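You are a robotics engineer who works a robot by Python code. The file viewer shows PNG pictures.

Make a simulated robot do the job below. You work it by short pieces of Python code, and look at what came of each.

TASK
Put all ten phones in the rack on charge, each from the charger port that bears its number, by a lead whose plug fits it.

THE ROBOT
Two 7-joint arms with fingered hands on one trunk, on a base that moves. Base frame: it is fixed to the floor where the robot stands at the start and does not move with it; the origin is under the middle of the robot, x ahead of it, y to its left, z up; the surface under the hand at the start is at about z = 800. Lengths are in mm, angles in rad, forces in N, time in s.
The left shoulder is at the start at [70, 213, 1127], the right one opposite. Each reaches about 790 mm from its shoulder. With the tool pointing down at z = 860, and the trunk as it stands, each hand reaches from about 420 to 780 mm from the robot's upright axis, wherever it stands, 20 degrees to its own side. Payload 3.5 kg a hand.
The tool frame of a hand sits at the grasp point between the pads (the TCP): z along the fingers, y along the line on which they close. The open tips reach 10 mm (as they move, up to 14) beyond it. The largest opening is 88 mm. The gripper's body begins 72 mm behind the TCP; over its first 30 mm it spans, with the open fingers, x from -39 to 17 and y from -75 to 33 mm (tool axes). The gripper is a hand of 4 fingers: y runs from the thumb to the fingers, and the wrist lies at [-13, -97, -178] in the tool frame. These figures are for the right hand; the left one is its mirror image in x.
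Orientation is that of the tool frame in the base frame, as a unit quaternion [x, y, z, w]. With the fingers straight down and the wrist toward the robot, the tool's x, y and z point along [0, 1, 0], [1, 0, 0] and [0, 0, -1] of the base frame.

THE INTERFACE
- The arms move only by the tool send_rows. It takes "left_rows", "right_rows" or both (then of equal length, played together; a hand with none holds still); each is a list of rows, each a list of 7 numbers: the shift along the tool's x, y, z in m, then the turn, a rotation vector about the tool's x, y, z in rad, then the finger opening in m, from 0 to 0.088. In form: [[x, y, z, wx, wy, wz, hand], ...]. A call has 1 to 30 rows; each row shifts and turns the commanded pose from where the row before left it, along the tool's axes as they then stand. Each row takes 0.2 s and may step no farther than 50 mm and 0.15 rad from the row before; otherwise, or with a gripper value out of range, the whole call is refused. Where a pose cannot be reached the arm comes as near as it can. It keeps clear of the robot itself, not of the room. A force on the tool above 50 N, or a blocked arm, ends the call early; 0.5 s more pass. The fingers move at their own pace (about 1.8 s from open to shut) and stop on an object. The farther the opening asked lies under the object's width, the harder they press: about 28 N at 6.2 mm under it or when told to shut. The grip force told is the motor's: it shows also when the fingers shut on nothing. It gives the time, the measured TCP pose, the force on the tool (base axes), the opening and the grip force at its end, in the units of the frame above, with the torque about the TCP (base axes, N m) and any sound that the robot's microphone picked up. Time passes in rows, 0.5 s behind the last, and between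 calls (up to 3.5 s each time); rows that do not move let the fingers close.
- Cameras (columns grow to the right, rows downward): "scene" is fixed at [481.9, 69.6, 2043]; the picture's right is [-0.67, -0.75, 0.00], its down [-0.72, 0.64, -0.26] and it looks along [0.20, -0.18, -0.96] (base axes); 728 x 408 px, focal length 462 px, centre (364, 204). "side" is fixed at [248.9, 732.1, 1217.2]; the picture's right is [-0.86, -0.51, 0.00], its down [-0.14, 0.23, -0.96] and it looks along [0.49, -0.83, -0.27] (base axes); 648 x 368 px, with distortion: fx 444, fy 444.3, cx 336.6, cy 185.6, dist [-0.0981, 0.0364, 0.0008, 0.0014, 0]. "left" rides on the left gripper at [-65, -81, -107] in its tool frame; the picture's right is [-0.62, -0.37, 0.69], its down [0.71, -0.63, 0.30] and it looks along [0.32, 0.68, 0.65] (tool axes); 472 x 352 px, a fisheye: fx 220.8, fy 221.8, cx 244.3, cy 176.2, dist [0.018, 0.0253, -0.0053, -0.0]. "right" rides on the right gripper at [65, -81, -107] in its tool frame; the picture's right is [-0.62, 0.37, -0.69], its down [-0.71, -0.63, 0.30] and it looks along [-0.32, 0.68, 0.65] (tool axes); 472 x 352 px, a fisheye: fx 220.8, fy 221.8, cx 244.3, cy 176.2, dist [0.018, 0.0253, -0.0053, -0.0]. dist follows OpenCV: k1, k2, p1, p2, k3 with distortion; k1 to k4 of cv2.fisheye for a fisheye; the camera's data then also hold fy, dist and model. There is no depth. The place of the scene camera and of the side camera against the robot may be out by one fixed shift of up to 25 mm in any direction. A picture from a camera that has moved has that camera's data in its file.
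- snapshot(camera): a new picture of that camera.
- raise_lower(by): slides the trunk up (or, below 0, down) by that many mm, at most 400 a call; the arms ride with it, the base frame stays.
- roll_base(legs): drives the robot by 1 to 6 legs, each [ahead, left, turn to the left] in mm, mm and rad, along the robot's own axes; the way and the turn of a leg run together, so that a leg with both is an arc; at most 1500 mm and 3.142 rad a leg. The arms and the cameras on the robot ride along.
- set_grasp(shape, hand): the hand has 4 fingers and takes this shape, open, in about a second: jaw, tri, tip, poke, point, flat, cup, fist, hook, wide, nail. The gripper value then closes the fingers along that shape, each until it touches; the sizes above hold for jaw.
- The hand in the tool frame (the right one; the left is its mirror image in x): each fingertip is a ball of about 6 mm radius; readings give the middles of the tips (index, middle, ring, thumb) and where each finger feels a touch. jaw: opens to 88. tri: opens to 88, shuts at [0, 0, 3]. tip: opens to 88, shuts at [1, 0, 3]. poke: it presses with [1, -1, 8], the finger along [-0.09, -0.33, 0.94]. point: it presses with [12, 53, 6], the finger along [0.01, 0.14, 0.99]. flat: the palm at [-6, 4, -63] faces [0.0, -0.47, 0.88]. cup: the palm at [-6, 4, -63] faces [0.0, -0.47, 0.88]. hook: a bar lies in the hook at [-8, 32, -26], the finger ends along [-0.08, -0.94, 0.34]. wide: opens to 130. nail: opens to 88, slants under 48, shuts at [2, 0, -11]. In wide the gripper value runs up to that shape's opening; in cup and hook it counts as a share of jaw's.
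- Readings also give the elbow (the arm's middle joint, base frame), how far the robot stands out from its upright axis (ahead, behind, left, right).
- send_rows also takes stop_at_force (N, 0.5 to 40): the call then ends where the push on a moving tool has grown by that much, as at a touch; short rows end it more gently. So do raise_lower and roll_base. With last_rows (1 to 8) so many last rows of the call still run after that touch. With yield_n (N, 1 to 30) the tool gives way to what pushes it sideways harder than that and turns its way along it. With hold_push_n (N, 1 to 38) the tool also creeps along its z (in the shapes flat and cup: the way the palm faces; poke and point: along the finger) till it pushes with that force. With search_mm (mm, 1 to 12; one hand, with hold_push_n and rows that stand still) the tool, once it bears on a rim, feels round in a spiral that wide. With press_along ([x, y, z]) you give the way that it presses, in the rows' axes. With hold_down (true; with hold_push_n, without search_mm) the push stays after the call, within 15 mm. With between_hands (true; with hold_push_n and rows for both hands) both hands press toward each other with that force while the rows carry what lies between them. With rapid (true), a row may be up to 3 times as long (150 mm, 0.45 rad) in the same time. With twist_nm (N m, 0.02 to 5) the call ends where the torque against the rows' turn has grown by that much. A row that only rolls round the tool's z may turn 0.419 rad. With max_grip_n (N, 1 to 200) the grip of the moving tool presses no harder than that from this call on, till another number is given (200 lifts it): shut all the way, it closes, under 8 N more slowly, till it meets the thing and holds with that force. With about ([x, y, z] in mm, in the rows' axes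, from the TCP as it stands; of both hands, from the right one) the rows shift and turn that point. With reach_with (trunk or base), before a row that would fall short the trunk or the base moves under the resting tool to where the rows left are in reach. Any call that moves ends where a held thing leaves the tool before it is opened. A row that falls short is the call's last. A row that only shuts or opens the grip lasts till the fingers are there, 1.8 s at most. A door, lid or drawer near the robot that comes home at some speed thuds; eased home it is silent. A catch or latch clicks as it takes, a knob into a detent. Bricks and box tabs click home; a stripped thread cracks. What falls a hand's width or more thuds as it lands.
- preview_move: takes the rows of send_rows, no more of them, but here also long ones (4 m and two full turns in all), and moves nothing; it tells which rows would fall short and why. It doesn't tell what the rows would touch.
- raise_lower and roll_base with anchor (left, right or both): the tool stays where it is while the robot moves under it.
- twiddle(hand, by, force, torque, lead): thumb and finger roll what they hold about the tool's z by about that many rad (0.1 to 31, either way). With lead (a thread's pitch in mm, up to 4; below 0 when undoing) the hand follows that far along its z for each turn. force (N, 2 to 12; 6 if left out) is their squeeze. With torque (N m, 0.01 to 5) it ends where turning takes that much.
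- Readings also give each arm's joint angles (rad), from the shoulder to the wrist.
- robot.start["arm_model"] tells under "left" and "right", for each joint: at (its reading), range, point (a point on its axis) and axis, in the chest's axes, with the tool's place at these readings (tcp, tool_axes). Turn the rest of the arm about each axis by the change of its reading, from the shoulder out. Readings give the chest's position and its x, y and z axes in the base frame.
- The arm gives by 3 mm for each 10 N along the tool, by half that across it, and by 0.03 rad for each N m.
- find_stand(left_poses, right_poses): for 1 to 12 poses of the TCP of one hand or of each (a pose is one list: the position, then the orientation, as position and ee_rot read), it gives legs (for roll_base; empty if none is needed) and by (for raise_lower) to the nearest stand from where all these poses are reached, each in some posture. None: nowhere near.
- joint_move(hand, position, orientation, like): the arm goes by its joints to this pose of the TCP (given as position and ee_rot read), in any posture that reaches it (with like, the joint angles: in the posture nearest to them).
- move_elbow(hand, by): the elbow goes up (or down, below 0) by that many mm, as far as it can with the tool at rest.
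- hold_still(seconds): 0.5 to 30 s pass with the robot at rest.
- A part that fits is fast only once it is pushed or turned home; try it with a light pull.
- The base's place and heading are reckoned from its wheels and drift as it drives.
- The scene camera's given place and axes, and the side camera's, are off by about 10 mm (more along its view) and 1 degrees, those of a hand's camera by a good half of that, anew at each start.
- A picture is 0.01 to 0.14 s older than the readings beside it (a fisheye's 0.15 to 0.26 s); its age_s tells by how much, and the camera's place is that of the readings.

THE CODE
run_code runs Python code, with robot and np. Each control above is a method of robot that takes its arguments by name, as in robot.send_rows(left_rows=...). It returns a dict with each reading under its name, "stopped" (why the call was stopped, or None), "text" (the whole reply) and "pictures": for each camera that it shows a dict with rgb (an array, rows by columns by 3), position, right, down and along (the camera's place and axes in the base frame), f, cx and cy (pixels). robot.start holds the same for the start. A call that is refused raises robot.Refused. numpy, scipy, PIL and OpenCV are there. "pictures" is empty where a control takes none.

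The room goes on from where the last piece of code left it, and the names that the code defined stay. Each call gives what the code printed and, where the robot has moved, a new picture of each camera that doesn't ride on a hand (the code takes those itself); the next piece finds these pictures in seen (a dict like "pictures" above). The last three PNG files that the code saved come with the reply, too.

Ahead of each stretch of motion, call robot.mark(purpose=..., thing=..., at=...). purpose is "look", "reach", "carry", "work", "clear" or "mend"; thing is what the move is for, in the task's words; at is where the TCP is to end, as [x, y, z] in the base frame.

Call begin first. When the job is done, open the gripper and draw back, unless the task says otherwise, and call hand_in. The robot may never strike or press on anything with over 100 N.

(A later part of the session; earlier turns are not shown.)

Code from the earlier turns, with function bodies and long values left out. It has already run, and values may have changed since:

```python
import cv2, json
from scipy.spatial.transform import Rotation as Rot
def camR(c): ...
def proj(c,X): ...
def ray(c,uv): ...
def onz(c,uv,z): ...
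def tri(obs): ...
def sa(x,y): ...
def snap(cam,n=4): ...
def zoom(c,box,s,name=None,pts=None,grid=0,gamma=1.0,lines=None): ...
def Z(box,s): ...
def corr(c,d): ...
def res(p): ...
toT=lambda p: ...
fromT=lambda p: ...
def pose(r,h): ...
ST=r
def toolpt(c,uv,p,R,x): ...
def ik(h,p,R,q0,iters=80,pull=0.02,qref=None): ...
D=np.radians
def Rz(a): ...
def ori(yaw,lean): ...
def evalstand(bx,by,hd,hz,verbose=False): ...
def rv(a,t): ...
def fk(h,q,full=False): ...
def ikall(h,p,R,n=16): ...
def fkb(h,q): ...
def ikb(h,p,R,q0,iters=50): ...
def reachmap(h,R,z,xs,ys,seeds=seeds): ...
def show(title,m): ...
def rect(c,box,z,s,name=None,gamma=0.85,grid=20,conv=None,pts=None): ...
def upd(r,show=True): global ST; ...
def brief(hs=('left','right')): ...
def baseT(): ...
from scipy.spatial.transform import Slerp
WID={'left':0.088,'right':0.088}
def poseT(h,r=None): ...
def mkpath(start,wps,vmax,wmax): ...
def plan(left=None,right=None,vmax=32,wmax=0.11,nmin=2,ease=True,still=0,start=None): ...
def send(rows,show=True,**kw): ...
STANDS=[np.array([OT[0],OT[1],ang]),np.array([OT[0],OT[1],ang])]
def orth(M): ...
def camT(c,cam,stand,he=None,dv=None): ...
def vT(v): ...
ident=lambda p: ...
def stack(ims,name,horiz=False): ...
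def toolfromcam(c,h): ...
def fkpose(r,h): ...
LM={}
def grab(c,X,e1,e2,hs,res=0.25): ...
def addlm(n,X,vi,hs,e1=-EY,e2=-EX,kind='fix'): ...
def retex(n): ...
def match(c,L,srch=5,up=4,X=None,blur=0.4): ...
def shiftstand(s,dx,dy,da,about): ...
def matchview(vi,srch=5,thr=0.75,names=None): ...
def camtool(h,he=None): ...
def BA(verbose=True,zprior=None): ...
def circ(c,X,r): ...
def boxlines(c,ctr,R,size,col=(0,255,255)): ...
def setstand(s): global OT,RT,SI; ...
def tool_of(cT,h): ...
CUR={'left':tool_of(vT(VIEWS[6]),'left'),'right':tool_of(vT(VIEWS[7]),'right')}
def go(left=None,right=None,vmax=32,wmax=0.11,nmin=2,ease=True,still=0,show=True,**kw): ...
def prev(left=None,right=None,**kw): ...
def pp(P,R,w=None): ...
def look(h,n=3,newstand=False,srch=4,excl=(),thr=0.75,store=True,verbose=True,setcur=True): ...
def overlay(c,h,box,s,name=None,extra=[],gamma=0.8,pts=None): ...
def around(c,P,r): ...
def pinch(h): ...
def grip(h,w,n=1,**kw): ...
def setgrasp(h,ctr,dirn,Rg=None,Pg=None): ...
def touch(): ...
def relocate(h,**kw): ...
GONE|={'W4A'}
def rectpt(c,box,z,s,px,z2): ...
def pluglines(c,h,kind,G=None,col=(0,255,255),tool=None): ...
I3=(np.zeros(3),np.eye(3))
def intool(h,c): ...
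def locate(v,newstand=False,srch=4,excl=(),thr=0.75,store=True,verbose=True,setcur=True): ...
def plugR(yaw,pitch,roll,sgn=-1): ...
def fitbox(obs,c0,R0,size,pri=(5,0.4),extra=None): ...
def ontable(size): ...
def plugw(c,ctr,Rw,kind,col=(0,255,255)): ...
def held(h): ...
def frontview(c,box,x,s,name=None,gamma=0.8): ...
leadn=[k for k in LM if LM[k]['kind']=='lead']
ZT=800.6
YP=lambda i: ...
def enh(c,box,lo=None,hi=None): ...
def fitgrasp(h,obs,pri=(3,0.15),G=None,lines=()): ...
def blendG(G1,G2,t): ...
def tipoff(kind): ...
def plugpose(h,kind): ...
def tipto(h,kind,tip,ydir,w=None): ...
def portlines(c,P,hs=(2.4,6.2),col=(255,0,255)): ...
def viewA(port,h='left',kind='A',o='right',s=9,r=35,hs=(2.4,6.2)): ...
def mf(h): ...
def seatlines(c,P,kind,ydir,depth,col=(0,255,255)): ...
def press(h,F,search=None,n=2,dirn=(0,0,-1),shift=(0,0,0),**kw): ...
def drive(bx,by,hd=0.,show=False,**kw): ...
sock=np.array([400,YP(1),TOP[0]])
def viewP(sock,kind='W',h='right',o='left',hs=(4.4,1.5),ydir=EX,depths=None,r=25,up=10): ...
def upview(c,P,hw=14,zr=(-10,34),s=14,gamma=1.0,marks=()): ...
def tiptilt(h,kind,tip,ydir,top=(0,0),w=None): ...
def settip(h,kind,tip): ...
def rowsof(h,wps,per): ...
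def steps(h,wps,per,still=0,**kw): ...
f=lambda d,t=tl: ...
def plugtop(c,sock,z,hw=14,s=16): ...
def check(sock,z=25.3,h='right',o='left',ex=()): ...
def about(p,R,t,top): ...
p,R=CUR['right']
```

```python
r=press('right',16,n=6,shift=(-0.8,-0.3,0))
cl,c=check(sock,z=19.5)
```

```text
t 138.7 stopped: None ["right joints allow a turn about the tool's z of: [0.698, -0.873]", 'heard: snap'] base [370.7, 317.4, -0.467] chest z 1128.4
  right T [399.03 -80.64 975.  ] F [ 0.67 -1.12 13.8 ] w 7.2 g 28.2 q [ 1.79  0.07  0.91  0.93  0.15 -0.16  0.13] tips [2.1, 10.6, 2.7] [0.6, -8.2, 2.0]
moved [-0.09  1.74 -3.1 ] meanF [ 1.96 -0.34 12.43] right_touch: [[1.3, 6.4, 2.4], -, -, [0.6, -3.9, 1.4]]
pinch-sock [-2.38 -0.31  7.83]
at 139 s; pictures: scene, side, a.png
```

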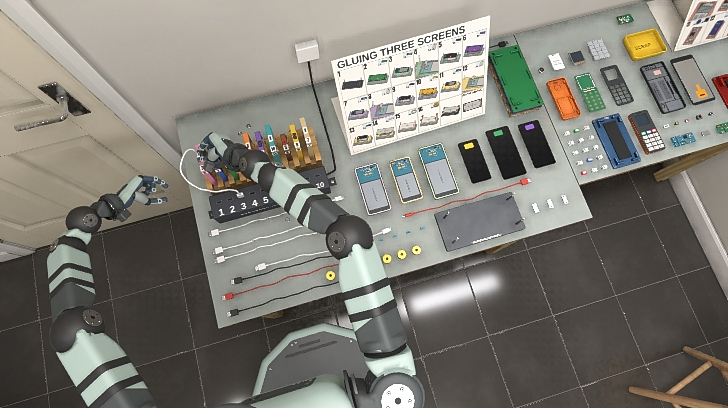

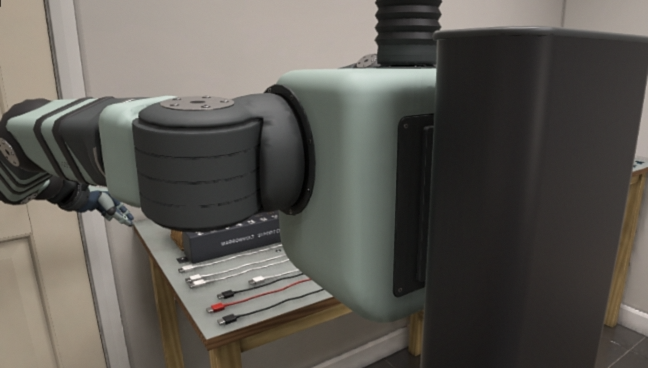

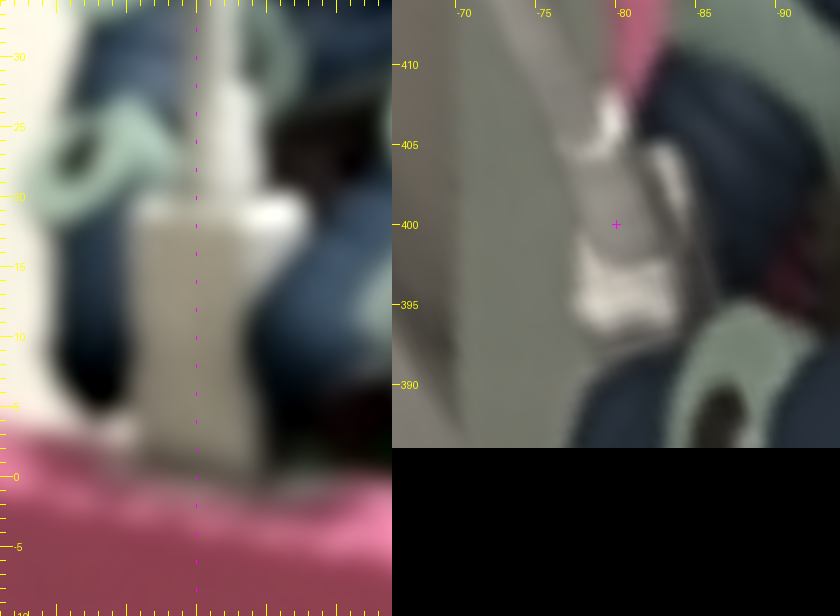

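```python
robot.mark(purpose='clear',thing='small plug in phone 3',at=fromT([330,-220,1040]).tolist())
r=press('right',1.5,n=4,max_grip_n=12)
r=grip('right',0.022)
p,R=CUR['right']
go(right=[(p+[0,-14,14],R),(p+[-3,-50,45],R),pp((330,-230,1030),ori(0,D(25)))],left=[pp((340,45,890),ori(D(-8),D(-38))),pp((300,40,895),ori(D(-4),D(-28))),pp((240,20,905),ori(0,D(-15)))],vmax=28)
c=look('right',6,excl=leadn);cl=look('left',6,excl=leadn)
stack([zoom(cl,(0,0,472,352),1.7),zoom(c,(0,0,472,352),1.7)],'a.png',True)
zoom(c,around(c,[400,-85,940],45),8,'b.png',gamma=0.7)
```

```text
t 140.0 stopped: None ["right joints allow a turn about the tool's z of: [0.698, -0.873]"] base [370.8, 317.4, -0.467] chest z 1128.9
  right T [398.14 -81.54 977.7 ] F [1.3  1.66 3.8 ] w 9.2 g 12.3 q [ 1.81  0.07  0.91  0.94  0.17 -0.16  0.14] tips [2.1, 10.6, 2.7] [-1.7, -8.3, 1.9]
moved [-0.89 -0.9   2.7 ] meanF [1.61 0.43 6.53] right_touch: [[-0.7, 7.3, 2.8], -, -, [-0.9, -5.0, 1.6]]
t 143.2 stopped: None ["right joints allow a turn about the tool's z of: [0.698, -0.873]"] base [370.7, 317.4, -0.467] chest z 1128.9
  right T [399.17 -82.48 977.1 ] F [-0.31  0.18 -0.1 ] w 23.5 g 0.1 q [ 1.81  0.07  0.9   0.95  0.17 -0.17  0.14] tips [1.2, 16.3, 3.1] [-0.1, -17.3, 1.4]
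t 146.2 stopped: None ["left joints allow a turn about the tool's z of: [1.92, -4.363]", "right joints allow a turn about the tool's z of: [1.396, -1.571]"] base [370.7, 317.4, -0.467] chest z 1129.2
  left T [242.72  24.56 908.2 ] F [ 0.85 -0.13 -0.3 ] w 22.7 g 0.0 q [ 2.39  0.04 -0.15  1.93 -0.35  0.17  0.03] tips [-0.2, 18.7, 4.0] [0.8, -17.6, 1.9]
  right T [ 332.01 -229.23 1033.2 ] F [-0.71 -1.03  0.1 ] w 23.5 g 0.1 q [ 2.29  0.31  0.68  1.46  0.38 -0.23 -0.06] tips [1.2, 16.3, 3.1] [-0.1, -17.3, 1.4]
right n 20 inl 20 med 0.21 dv [-1.8  -3.62 -1.64] [-1.15 -5.32 -2.02] sd [0.43 0.41 0.29] n1 n2 n3 n4 n5 n6 n7 n8 top1 top2 top3 top4 top5 top6 lab0 lab2 lab3 lab4 lab9 lab1
  pinch at [ 331.46 -231.02 1026.15] was [ 330. -230. 1030.] dR [-3.44  4.41 -4.59]
left n 13 inl 13 med 0.2 dv [-1.12 -2.69 -0.1 ] [-0.11 -0.83  0.06] sd [0.4  0.34 0.42] n1 n2 n3 n4 n5 n6 n7 top1 lab0 lab1 txt0 txt1 txt2
  pinch at [240.74  20.92 904.37] was [240.  20. 905.] dR [ 1.92  0.63 -1.42]
at 146 s; pictures: scene, side, a.png, b.png
```

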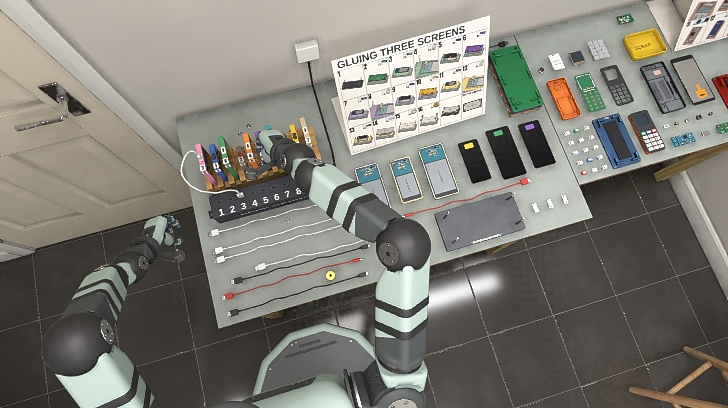

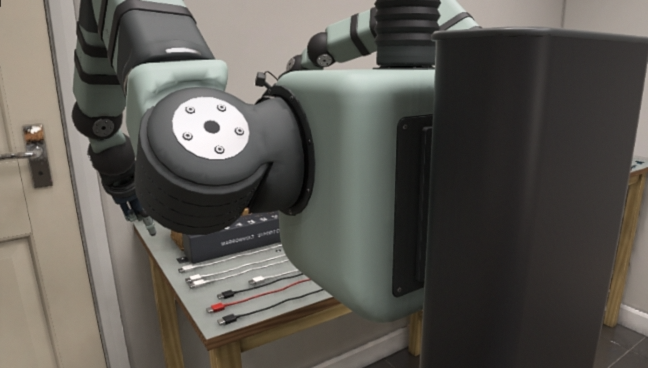

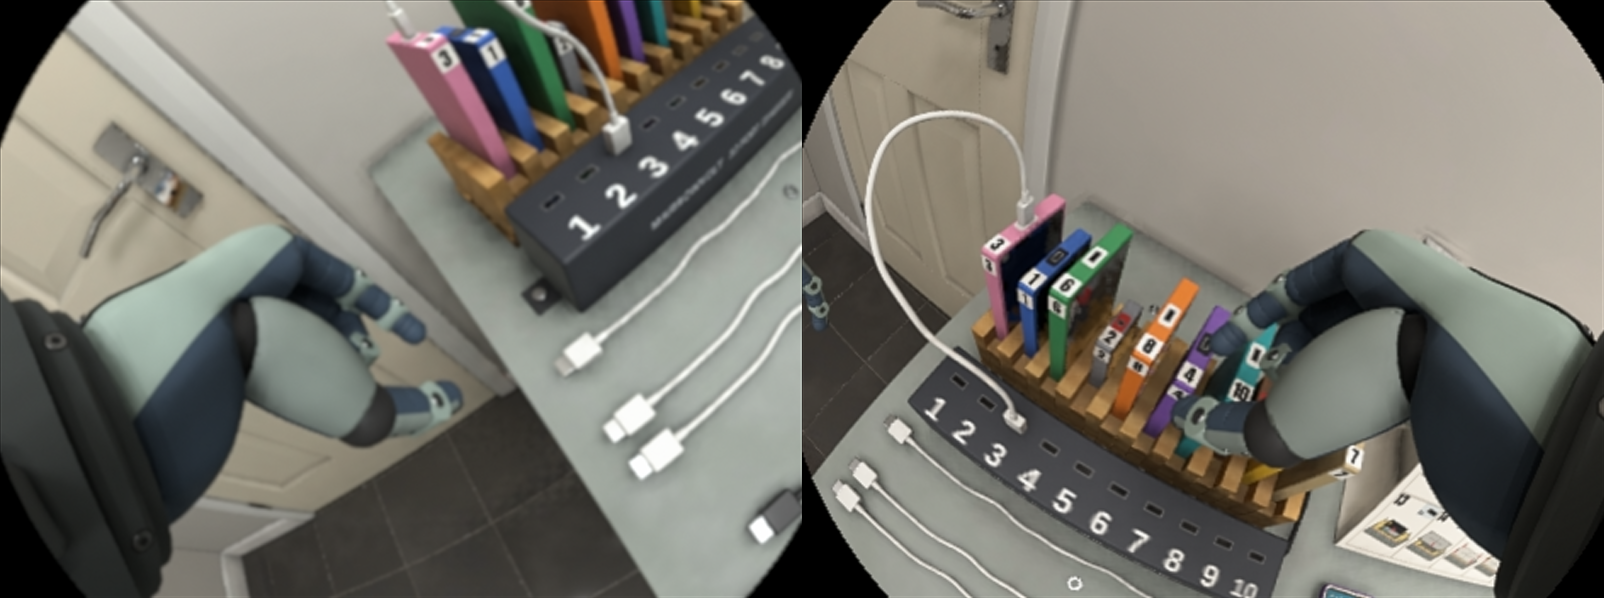

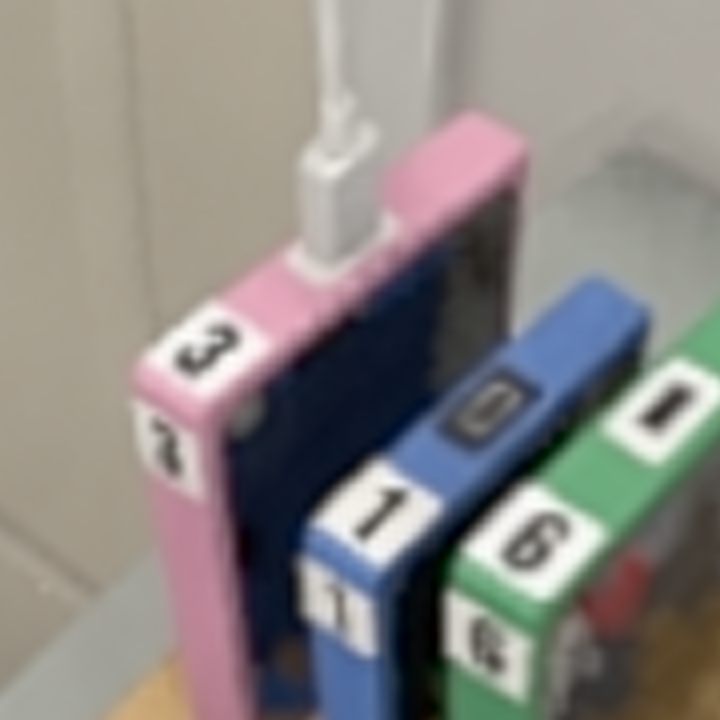

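```python
def steps(h,wps,per,still=0,**kw):
    rows,end=rowsof(h,wps,per);p0,R0=poseT(h);r=robot.send_rows(**{h+'_rows':rows+[[0,0,0,0,0,0,WID[h]]]*still},**kw);upd(r,False)
    p1,R1=poseT(h);st=CUR[h];d=end[0]-st[0]
    if r['stopped'] and np.linalg.norm(d)>1e-6:
        t=np.clip((p1-p0)@d/(d@d),0,1);CUR[h]=(st[0]+t*d,Slerp([0,1],Rot.from_matrix([st[1],end[1]]))(t).as_matrix())
    else: CUR[h]=end
    print('t',r['t'],'stopped',r['stopped'] and r['stopped'][:40],[l for l in r['text'].split('\n') if 'heard' in l],'cmd',d,'read',p1-p0,'F',mf(h),'g',r[h+'_grip_force'],held(h));return r
def brief(hs=('left','right')):
    r=ST
    extra=[l for l in r['text'].split('\n') if not any(l.startswith(k) for k in('left_','right_','t:','trunk travel','robot x','stands out','chest','stopped')) and 'joints allow' not in l]
    print('t',r['t'],'stopped:',r['stopped'],extra)
    for h in hs: print(' ',h,'T',toT(r[h+'_position']).round(1),'F',mf(h).round(1),'w',r[h+'_width'],'g',r[h+'_grip_force'],'q',np.array(r[h+'_joint angles']),(held(h) or '').split(':')[-1])
GONE|={'top0'}
robot.mark(purpose='reach',thing='big plug of a black lead',at=fromT([22,-49,810]).tolist())
drive(-425,-235);cl=relocate('left',excl=leadn);c=look('right',excl=leadn)
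rect(cl,(0,120,-110,-10),ZT+7.6,7,'a.png',conv=ident,gamma=0.8,grid=10,pts=[LM[k]['X'] for k in('K0A','R1A','K1A')])
```

```text
drive: stopped None baseT [-418.22 -236.39    0.  ] []
left n 20 inl 19 med 0.11 dv [-6.38 -4.36  1.76] [-1.05 -0.52 -0.82] sd [0.8  0.54 0.48] n1 n2 n3 n4 n5 n6 n7 n8 n9 n10 ring lab2 lab3 lab4 lab1 txt0 txt1 txt2 txt3
baseT [-424.73 -240.37    0.  ]
  pinch at [123.86 -54.5  905.8 ] was [130.05 -50.32 904.22] dR [ 0.02 -2.63 -3.15]
right n 29 inl 28 med 0.2 dv [ 1.03 -0.09  0.53] [ 0.76 -2.09 -2.1 ] sd [0.46 0.48 0.38] n1 n2 n3 n4 n5 n6 n7 n8 top1 top2 top3 top4 top5 top6 top7 top8 fl0 lab0 lab2 lab3 lab4 lab6 lab8 lab1 txt0 txt1 txt2 txt3
  pinch at [ 213.79 -307.08 1027.84] was [ 212.51 -308.64 1025.95] dR [ 2.77 -3.27  1.12]
at 148 s; pictures: scene, side, a.png
```

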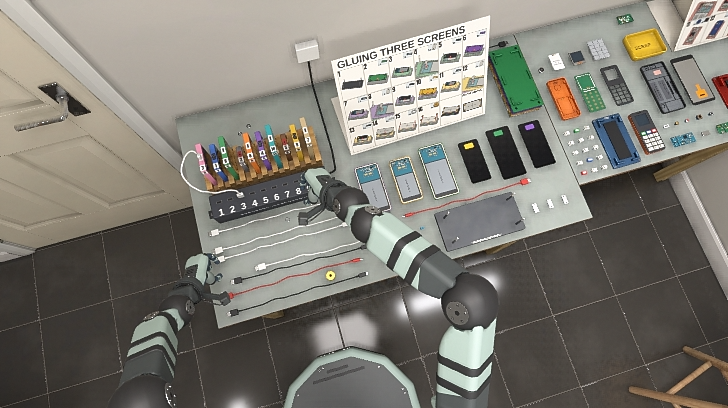

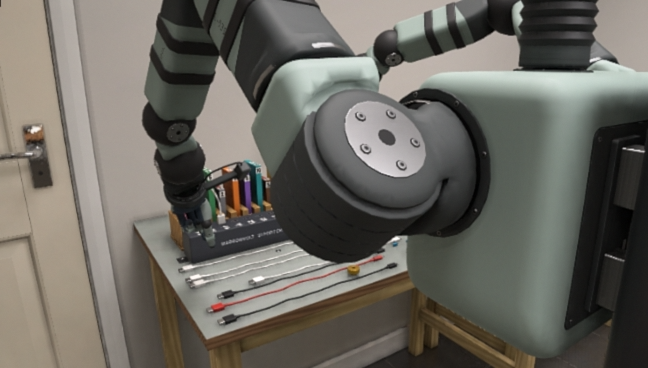

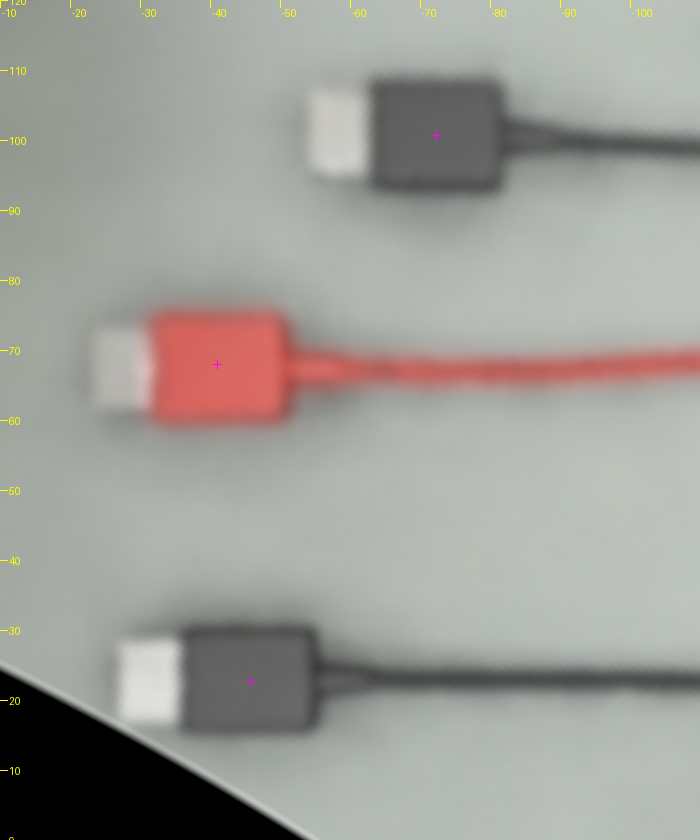

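```python
def pickA(ctr,th,yaw=0.,other=None,w=0.0225,back=5.0,h='left',sgn=1,pre=None,mg=15,check=True):
    dirn=Rz(yaw)@np.array([0,sgn*1.,0]);Pg=np.array([ctr[0],ctr[1],0])-back*dirn;R=ori(yaw,sgn*th);o='right' if h=='left' else 'left'
    wp=(pre or [])+[pp(Pg+[0,0,ZT+42]-6*dirn,ori(yaw,sgn*th*0.85),w),pp(Pg+[0,0,ZT+17],R,w)]
    kw={h:wp}
    if other: kw[o]=other
    r=prev(**{**kw,h:wp+[pp(Pg+[0,0,ZT+4],R,w)]})
    if 'every row' not in r['text']: return None
    go(**kw,vmax=28,wmax=0.1,max_grip_n=mg)
    c=look(h,4,excl=leadn,store=False)
    L=plugw(c,np.array([ctr[0],ctr[1],ZT+3.8]),plugR(yaw,0,0,sgn),'A')
    overlay(c,h,around(c,[ctr[0],ctr[1],ZT+8],40),8,'a.png',extra=L)
    return dict(h=h,Pg=Pg,R=R,dirn=dirn,ctr=np.array([ctr[0],ctr[1],ZT+3.8]))
def closeA(S_,mg=15,lift=14):
    h=S_['h'];Pg=S_['Pg'];R=S_['R']
    steps(h,[pp(Pg+[0,0,ZT+11],R),pp(Pg+[0,0,ZT+3],R)],[2,3],stop_at_force=2.5)
    print('touch at',pinch(h)[2]-ZT)
    CUR[h]=pp(Pg+[0,0,ZT+5.6],R)[:2]
    grip(h,0.0,n=2,max_grip_n=mg);setgrasp(h,S_['ctr'],S_['dirn'])
    if lift: steps(h,[pp(Pg+[0,0,ZT+5.6+lift],R)],[2])
    ct=intool(h,snap(h,4));b_=(225,175,290,245) if h=='left' else (198,175,263,245)
    zoom(enh(ct,b_),b_,9,'b.png',grid=10,lines=pluglines(ct,h,'A',tool=I3))
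SA=pickA((22.9,-45.6),D(38),other=[pp((120,-360,960),ori(0,D(18)),0.024),pp((70,-385,905),ori(0,D(10)),0.024)])
```

```text
11 ['every row is in reach']
t 152.3 stopped: None []
  left T [ 23.  -53.1 819.1] F [-0.   0.8 -0.1] w 22.7 g 0.1 q [ 2.03 -0.31  0.48  2.03  1.16  0.31  0.41] 
  right T [  67.5 -388.3  908.9] F [-0.5 -0.7  0.2] w 23.9 g 0.0 q [ 2.38  0.47  0.49  2.16  0.45  0.33 -0.09] 
left n 5 inl 5 med 0.13 dv [ 0.04 -2.19  1.19] [ 0.52 -0.27 -2.78] sd [0.87 0.65 0.53] lab0 lab2 lab3 lab1 txt0
  pinch at [ 23.05 -50.62 817.57] was [ 22.9 -50.6 817.6] dR [-0.7  -0.72  0.81]
at 152 s; pictures: scene, side, a.png
```

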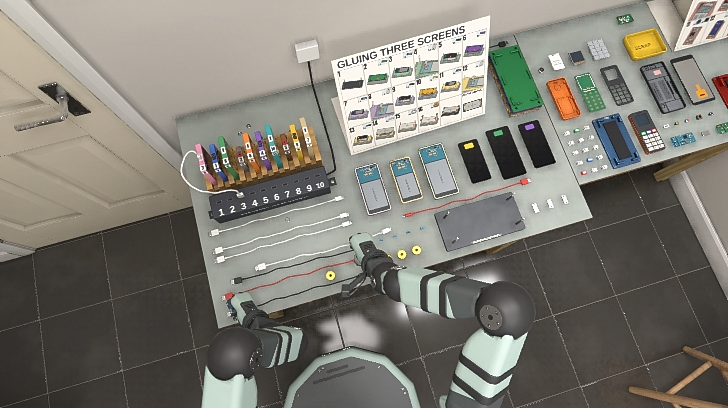

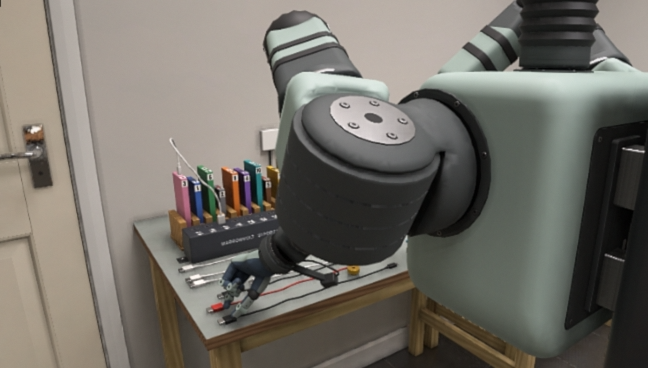

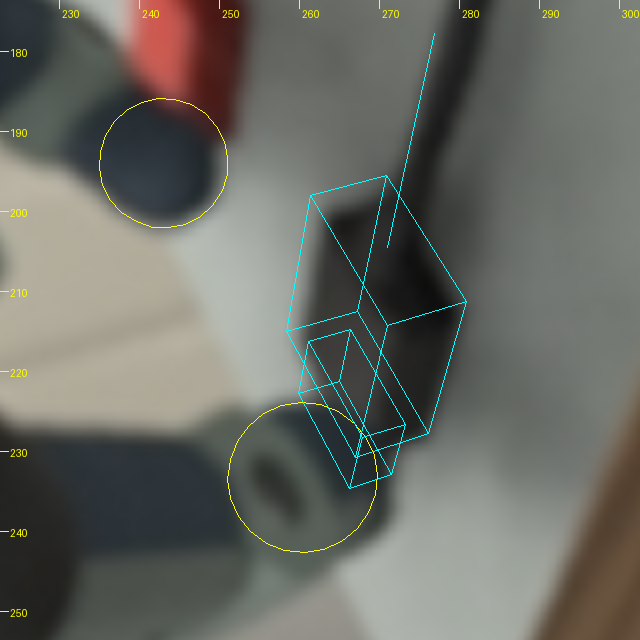

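```python
closeA(SA);GONE|={'K0A','K0P'}
if held('left') and ST['left_grip_force']>3:
    robot.mark(purpose='carry',thing='black lead',at=fromT([30,-80,1100]).tolist())
    wl=[pp((22,-58,880),ori(0,D(28))),pp((20,-72,1000),ori(0,D(15))),pp((24,-80,1100),ori(0,D(8)))]
    r=prev(left=wl)
    if 'every row' in r['text']:
        go(left=wl,vmax=28,still=3)
        c=look('right',5,excl=leadn);cl=look('left',5,excl=leadn,store=False)
        stack([zoom(cl,(0,0,472,352),1.7),zoom(c,(0,0,472,352),1.7)],'a.png',True)
```

```text
t 153.9 stopped stopped in row 5 (left hand): the force  [] cmd [ -0.15   0.02 -13.97] read [ 0.4  -0.13 -9.1 ] F [ 1.12 -0.89  0.  ] g 0.1 None
touch at 7.876420281310629
t 155.1 stopped: None []
  left T [ 23.5 -52.9 810.3] F [ 0.3 -0.2  1.1] w 10.3 g 7.3 q [ 1.97 -0.28  0.5   2.01  1.21  0.34  0.4 ]  [[-1.0, 7.2, 3.8], -, -, [-0.1, -9.1, 1.7]]
t 155.9 stopped None [] cmd [ 0.  0. 14.] read [-0.18 -1.21 12.9 ] F [ 0.49 -0.31  0.1 ] g 7.0 left_touch: [[0.0, 7.8, 4.4], -, -, [0.7, -8.6, 1.8]]
11 ['every row is in reach']
t 159.2 stopped: None []
  left T [  24.4  -81.8 1105.6] F [-0.2 -0.1 -0.3] w 10.3 g 6.6 q [ 2.8   0.46  0.91  2.13  1.1  -0.24 -0.12]  [[0.4, 6.6, 4.2], -, -, [0.3, -8.6, 1.9]]
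right n 24 inl 24 med 0.1 dv [ 4.53  1.73 -0.35] [-0.43 -0.98 -2.28] sd [0.28 0.32 0.28] n2 n3 n4 n5 n6 n7 n8 n9 n10 nut0 nut1 nut2 nut3 ring sp2 top8 screwR lab6 lab8 lab9 txt0 txt1 txt2 txt3
  pinch at [  70.54 -384.39  904.61] was [  70. -385.  905.] dR [ 1.22 -0.17 -1.23]
left n 29 inl 28 med 0.18 dv [1.99 1.34 0.13] [ 0.3  -0.08  1.99] sd [0.64 0.62 0.56] n1 n2 n3 n4 n5 n6 n7 n8 n9 n10 nut0 ring top1 top2 top3 top5 top7 top8 lab2 lab4 lab5 lab6 lab8 lab1 txt0 txt1 txt2 txt3
  pinch at [  24.88  -79.08 1100.1 ] was [  24.  -80. 1100.] dR [ 4.24 -1.37 -1.54]
at 161 s; pictures: scene, side, b.png, a.png
```

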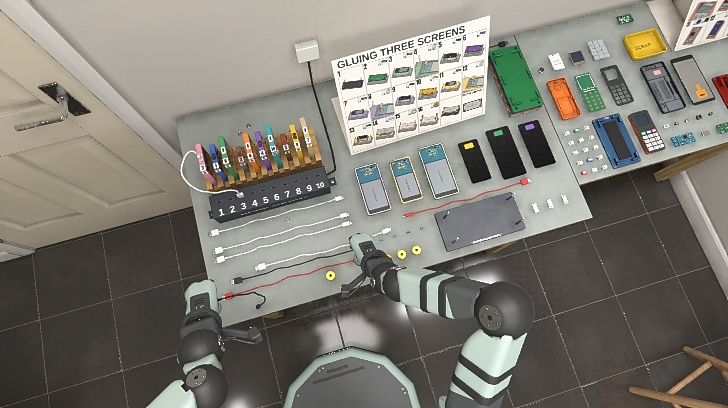

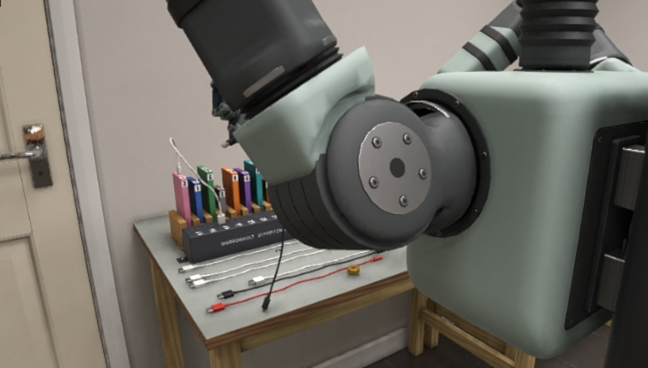

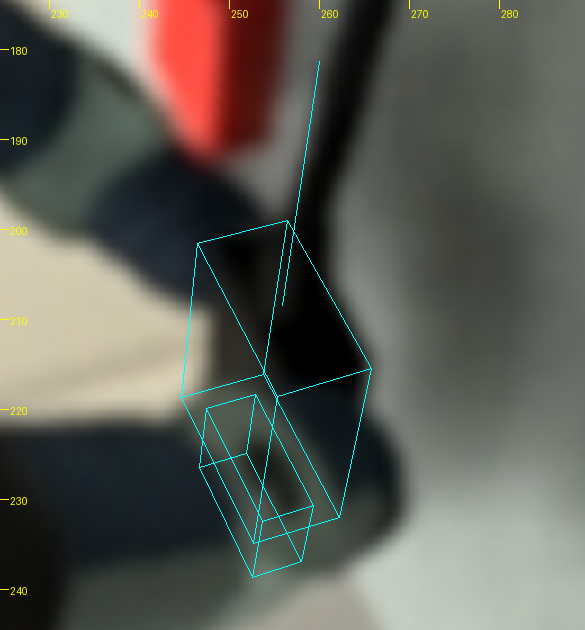

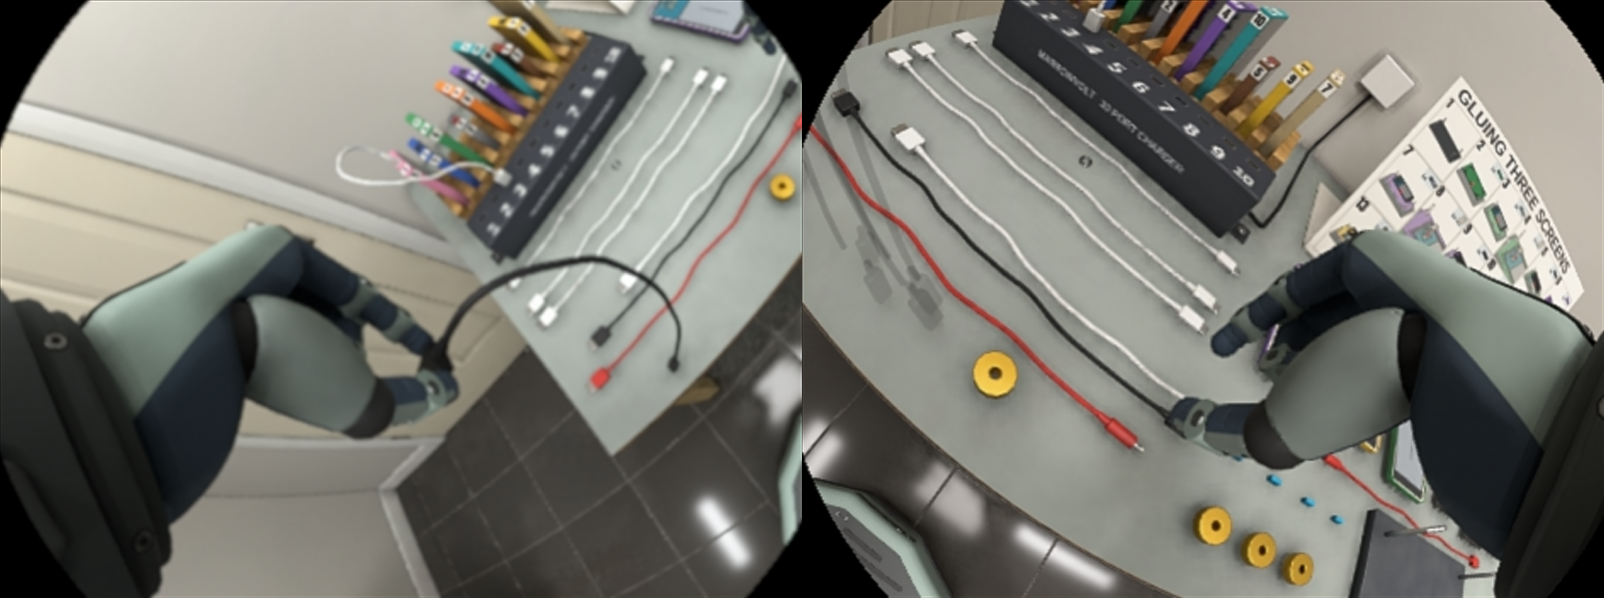

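```python
fr=[]
for i in range(8):
    r=robot.snapshot(camera='side');fr.append(r['pictures']['side']);print(r['text'],fr[-1]['age_s'])
stack([zoom(f,(235,260,305,330),3) for f in fr],'a.png',True)
```

```text
taken 0.06
taken 0.06
taken 0.06
taken 0.06
taken 0.06
taken 0.06
taken 0.06
taken 0.06
at 161 s; pictures: a.png
```

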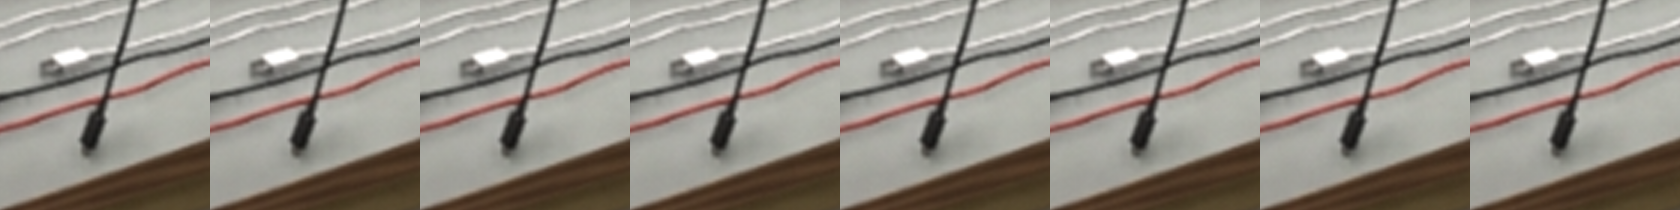

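```python
names=['ori','pp','pinch','setgrasp','settip','plugpose','tipto','tiptilt','blendG','plugR','prev','go','steps','grip','press','mf','held','touch','brief','drive','baseT','relocate','look','snap','camT','proj','ray','onz','tri','intool','pickA','closeA','zoom','enh','around','stack','rect','rectpt','frontview','upview','plugtop','check','viewA','viewP','overlay','pluglines','plugw','boxlines','portlines','seatlines','Z','fitgrasp','fitbox','fk','ik','ikb','reachmap','toT','fromT','tipoff']
cs=snap('side',3);csc=snap('scene',3)
zoom(cs,(0,0,648,368),2,'a.png',grid=50);zoom(csc,(0,0,728,408),2,'b.png',grid=50)
cl=snap('left',2);cr=snap('right',2)
stack([zoom(cl,(0,0,472,352),1.6,grid=50),zoom(cr,(0,0,472,352),1.6,grid=50)],'c.png',True)
```

```text
at 161 s; pictures: a.png, b.png, c.png
```

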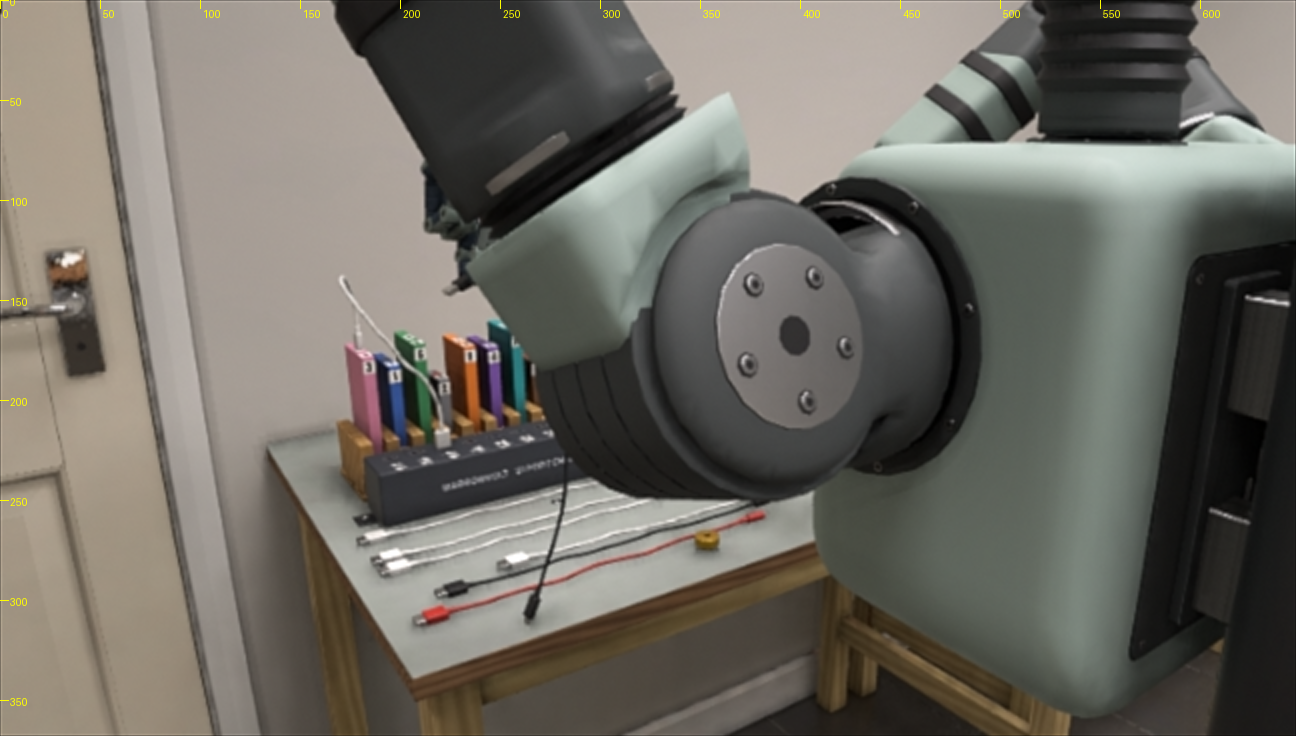

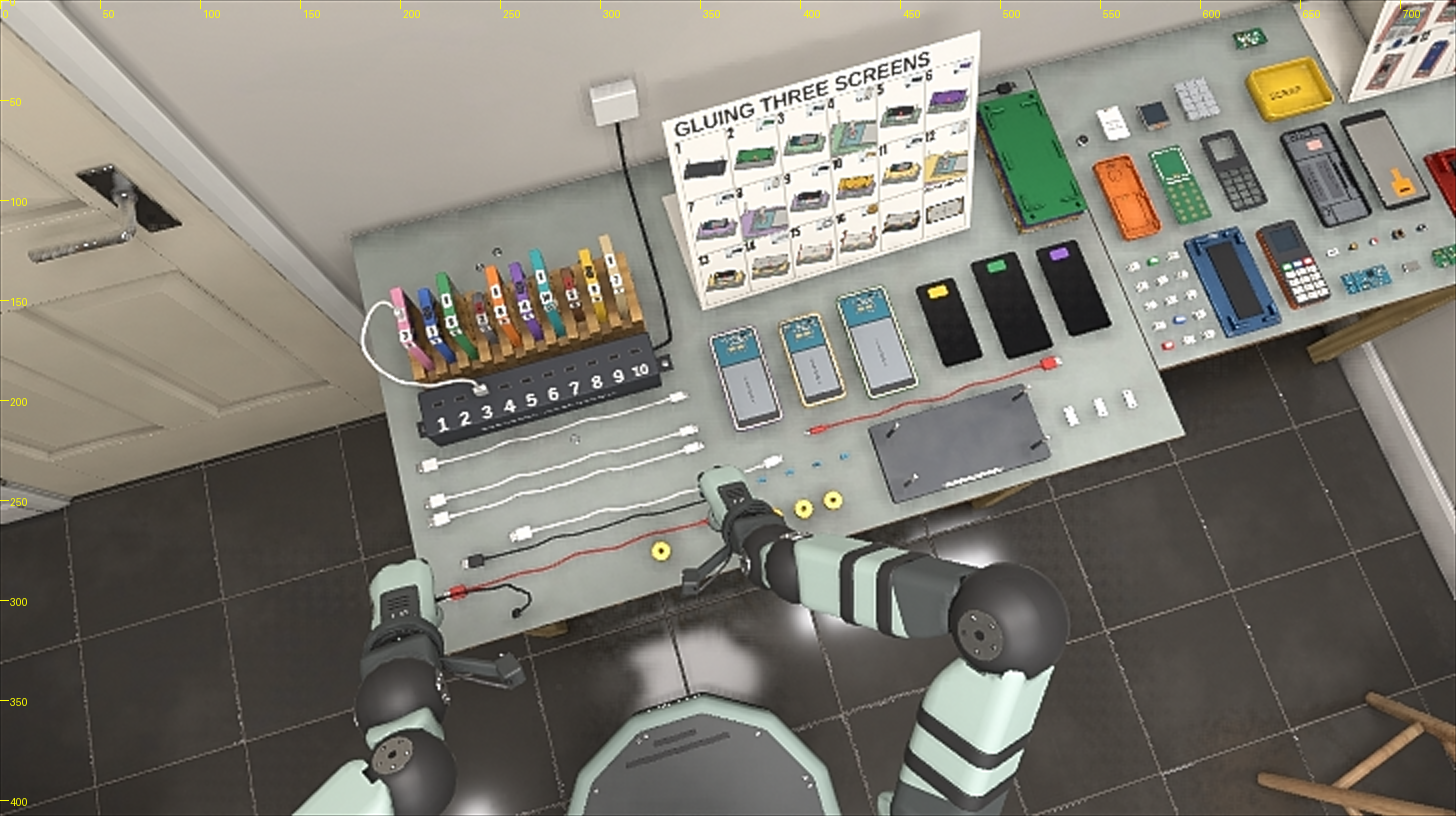

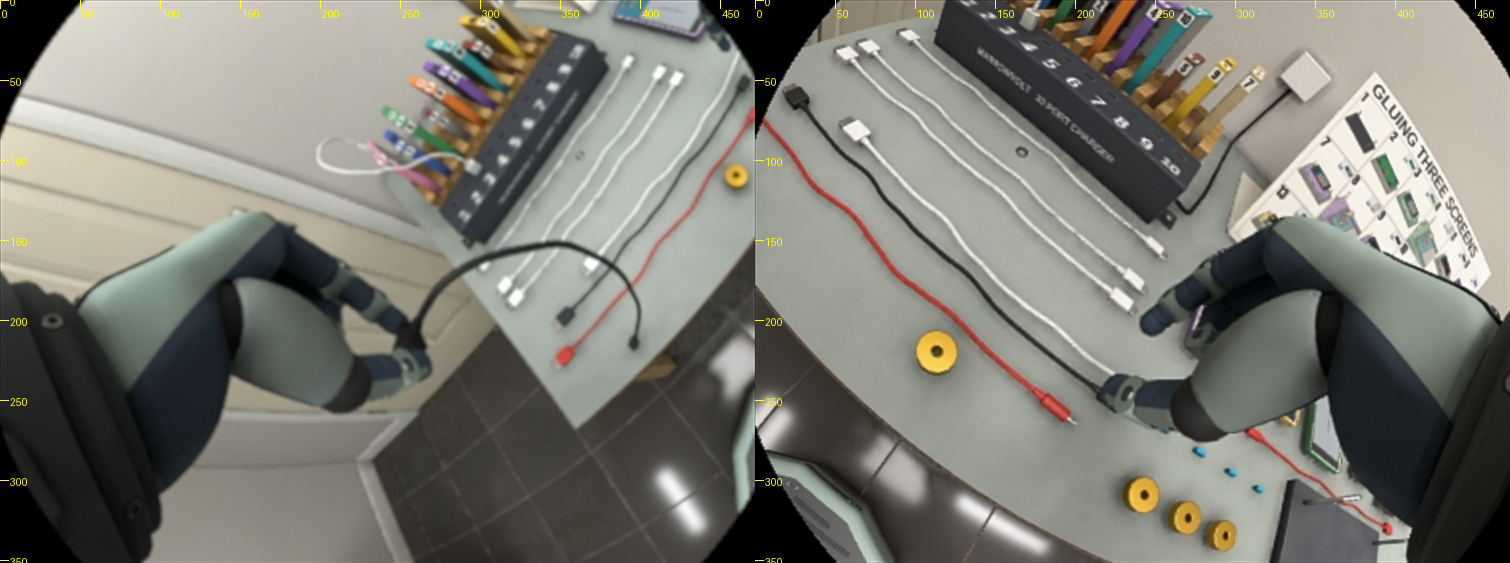

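```python
robot.mark(purpose='carry',thing='black lead for phone 1',at=fromT(CUR['left'][0]).tolist())
r=robot.hold_still(seconds=1.0);upd(r)
sS=camT(snap('side',4),'side',STANDS[0]);sC=camT(snap('scene',4),'scene',STANDS[0]);cL=look('left',4,excl=leadn,store=False);cR=look('right',4,excl=leadn,store=False)
P0=tri([(sS,(266,303)),(sC,(258,306)),(cL,(396,214))]);print(P0)
P0=P0[0]
ims=[zoom(enh(c,around(c,P0,20)),around(c,P0,20),12,grid=5) for c in (sS,sC,cL)]
stack(ims,'a.png',True);print(proj(cR,P0))
```

```text
t 161.5 stopped: None []
  left T [  24.4  -81.7 1105.4] F [-0.1 -0.1 -0. ] w 10.3 g 7.0 q [ 2.8   0.46  0.91  2.13  1.1  -0.24 -0.12]  [[-0.8, 6.7, 3.5], -, -, [-0.5, -9.2, 2.2]]
  right T [  67.5 -387.7  909.1] F [0.1 0.  0. ] w 23.9 g 0.0 q [ 2.38  0.47  0.49  2.16  0.45  0.33 -0.09] 
left n 29 inl 28 med 0.16 dv [ 2.08  1.22 -0.15] [ 0.9  -0.67  1.47] sd [0.64 0.62 0.56] n1 n2 n3 n4 n5 n6 n7 n8 n9 n10 nut0 ring top1 top2 top3 top5 top7 top8 lab2 lab4 lab5 lab6 lab8 lab1 txt0 txt1 txt2 txt3
  pinch at [  25.04  -79.17 1100.01] was [  24.88  -79.08 1100.1 ] dR [ 0.7  -0.27 -0.44]
right n 24 inl 24 med 0.11 dv [ 4.51  1.88 -0.31] [-0.54 -0.96 -2.4 ] sd [0.28 0.32 0.28] n2 n3 n4 n5 n6 n7 n8 n9 n10 nut0 nut1 nut2 nut3 ring sp2 top8 screwR lab6 lab8 lab9 txt0 txt1 txt2 txt3
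  pinch at [  70.56 -384.35  904.65] was [  70.54 -384.39  904.61] dR [-0.02 -0.07 -0.16]
(array([  18.55, -111.33,  814.36]), [array([0.2, 0.1]), array([0.1, 0.2]), array([-0.5, -0.2])])
[[-22.35 104.03]]
at 162 s; pictures: scene, side, a.png
```

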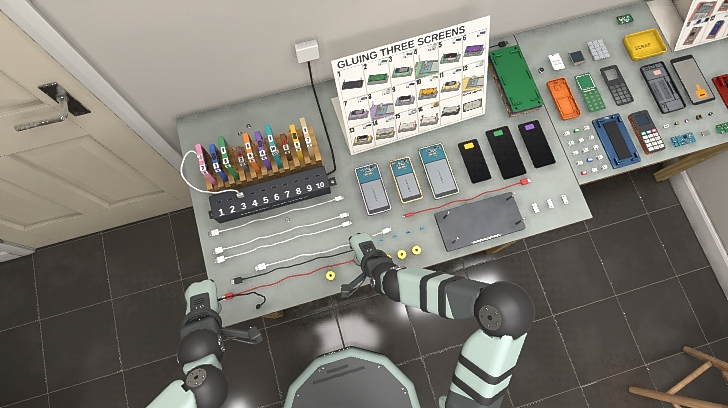

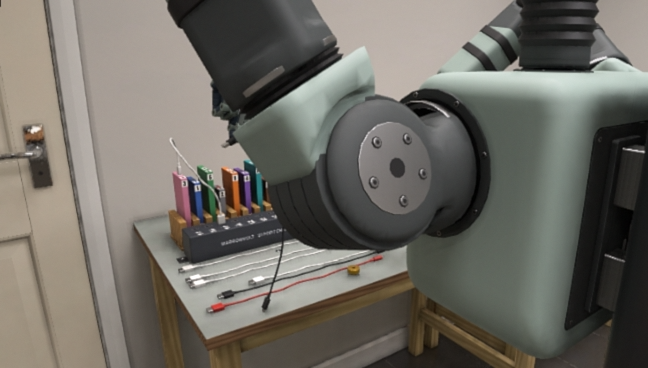

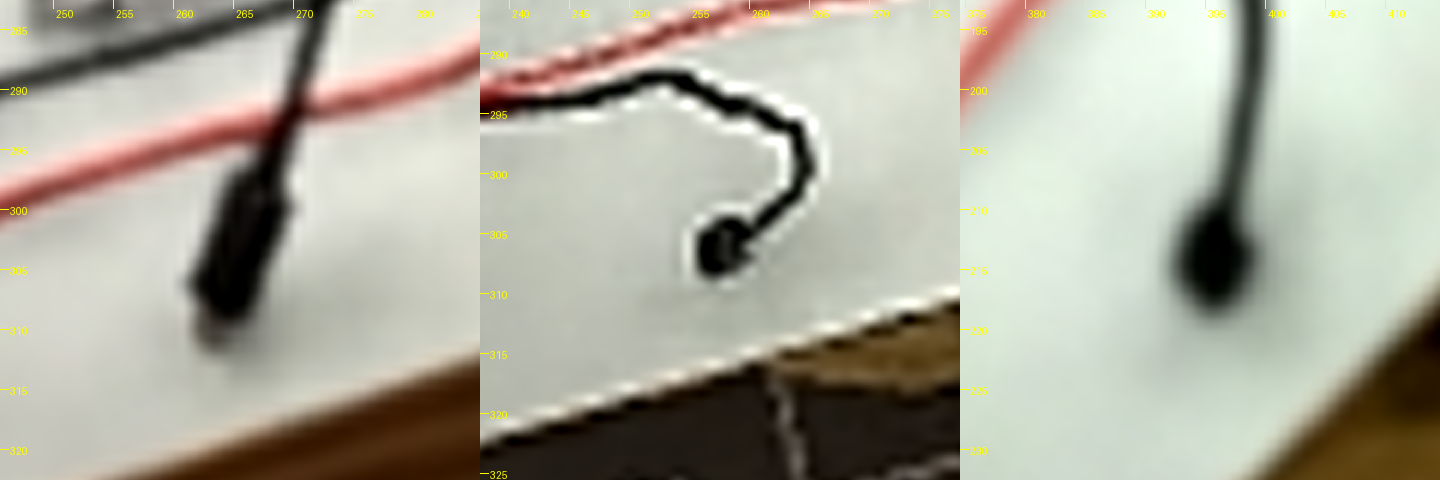

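```python
import time
# rough plug axis
zz=Z(around(sS,P0,20),12)
tipS=zz(210,345);rearS=zz(258,175);print(tipS,rearS)
print(onz(sS,tipS,ZT+0.5))
Pc=np.array([18.5,-113,820.]);Rc_=ori(0,D(37))
w=[pp([45,-250,900],ori(0,D(25)),0.028),pp(Pc-45*Rc_[:,2]-12*Rc_[:,0],Rc_,0.028)]
r=prev(right=w+[pp(Pc,Rc_,0.028)])
```

```text
[263.04 311.29] [267.04 297.12]
[[  17.83 -104.3   801.1 ]]
11 ['every row is in reach']
at 162 s; pictures: scene, side
```

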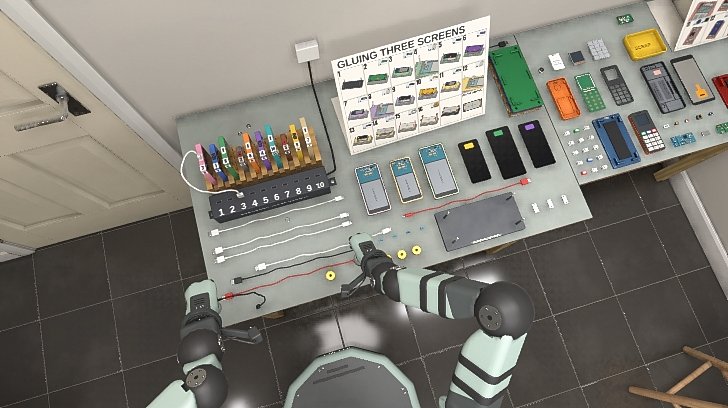

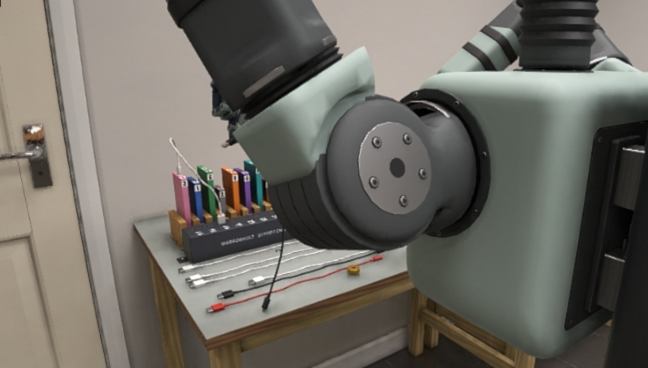

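```python
from scipy.interpolate import CubicSpline
from scipy import ndimage
def darkmap(c,s1=0.7,s2=3.0,mode='dark'):
    g=np.asarray(c['rgb'],np.float32)
    if mode=='dark': g=-np.log(g.max(2)+15)
    elif mode=='white': g=np.log(g.min(2)+15)
    else: g=(g[...,0]-g[...,1:].mean(2))/100
    return cv2.GaussianBlur(g,(0,0),s1)-cv2.GaussianBlur(g,(0,0),s2)
def depthscan(c0,uvs,others,rng,mode='dark'):
    out=[]
    maps=[darkmap(c,mode=mode) for c in others]
    for uv in uvs:
        d=ray(c0,uv)[0];t=np.arange(*rng,1.0);P=c0['position']+t[:,None]*d;sc=np.zeros(len(t))
        for c,m in zip(others,maps):
            u=proj(c,P);sc+=ndimage.map_coordinates(m,[u[:,1],u[:,0]],order=1,mode='constant')
        out.append(P[sc.argmax()])
    return np.array(out)
zoom(cL,(240,130,420,240),6,'a.png',grid=10)
zoom(sC,(200,275,280,320),12,'b.png',grid=10)
for uv in [(268.3,294),(270.5,287),(273,278),(276,268),(279,257),(281.5,245),(283,232)]:
    d=ray(sS,uv)[0];t=(np.array([15,20,25,30.])-sS['position'][0])/d[0];P=sS['position']+t[:,None]*d
    print(uv,P[1].round(0),proj(cL,P).round(0).tolist(),proj(sC,P).round(1).tolist())
```

```text
(268.3, 294) [  20. -117.  829.] [[396.0, 213.0], [395.0, 210.0], [395.0, 207.0], [394.0, 204.0]] [[258.3, 306.9], [258.9, 304.8], [259.6, 302.7], [260.2, 300.6]]
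(270.5, 287) [  20. -122.  841.] [[396.0, 211.0], [396.0, 207.0], [395.0, 204.0], [394.0, 201.0]] [[259.2, 306.1], [259.8, 304.0], [260.5, 301.9], [261.1, 299.8]]
(273, 278) [  20. -127.  857.] [[397.0, 207.0], [396.0, 204.0], [395.0, 200.0], [395.0, 197.0]] [[260.1, 305.2], [260.8, 303.0], [261.5, 300.9], [262.1, 298.8]]
(276, 268) [  20. -134.  874.] [[397.0, 203.0], [397.0, 199.0], [396.0, 196.0], [395.0, 192.0]] [[261.4, 304.1], [262.0, 301.9], [262.7, 299.8], [263.4, 297.6]]
(279, 257) [  20. -140.  892.] [[398.0, 198.0], [397.0, 194.0], [396.0, 190.0], [395.0, 187.0]] [[262.5, 302.9], [263.2, 300.7], [263.9, 298.5], [264.6, 296.3]]
(281.5, 245) [  20. -146.  913.] [[397.0, 192.0], [396.0, 189.0], [395.0, 185.0], [394.0, 181.0]] [[263.2, 301.8], [263.9, 299.5], [264.6, 297.3], [265.3, 295.1]]
(283, 232) [  20. -150.  935.] [[396.0, 187.0], [394.0, 183.0], [393.0, 179.0], [392.0, 175.0]] [[263.0, 300.8], [263.7, 298.5], [264.4, 296.2], [265.1, 293.9]]
at 162 s; pictures: a.png, b.png
```

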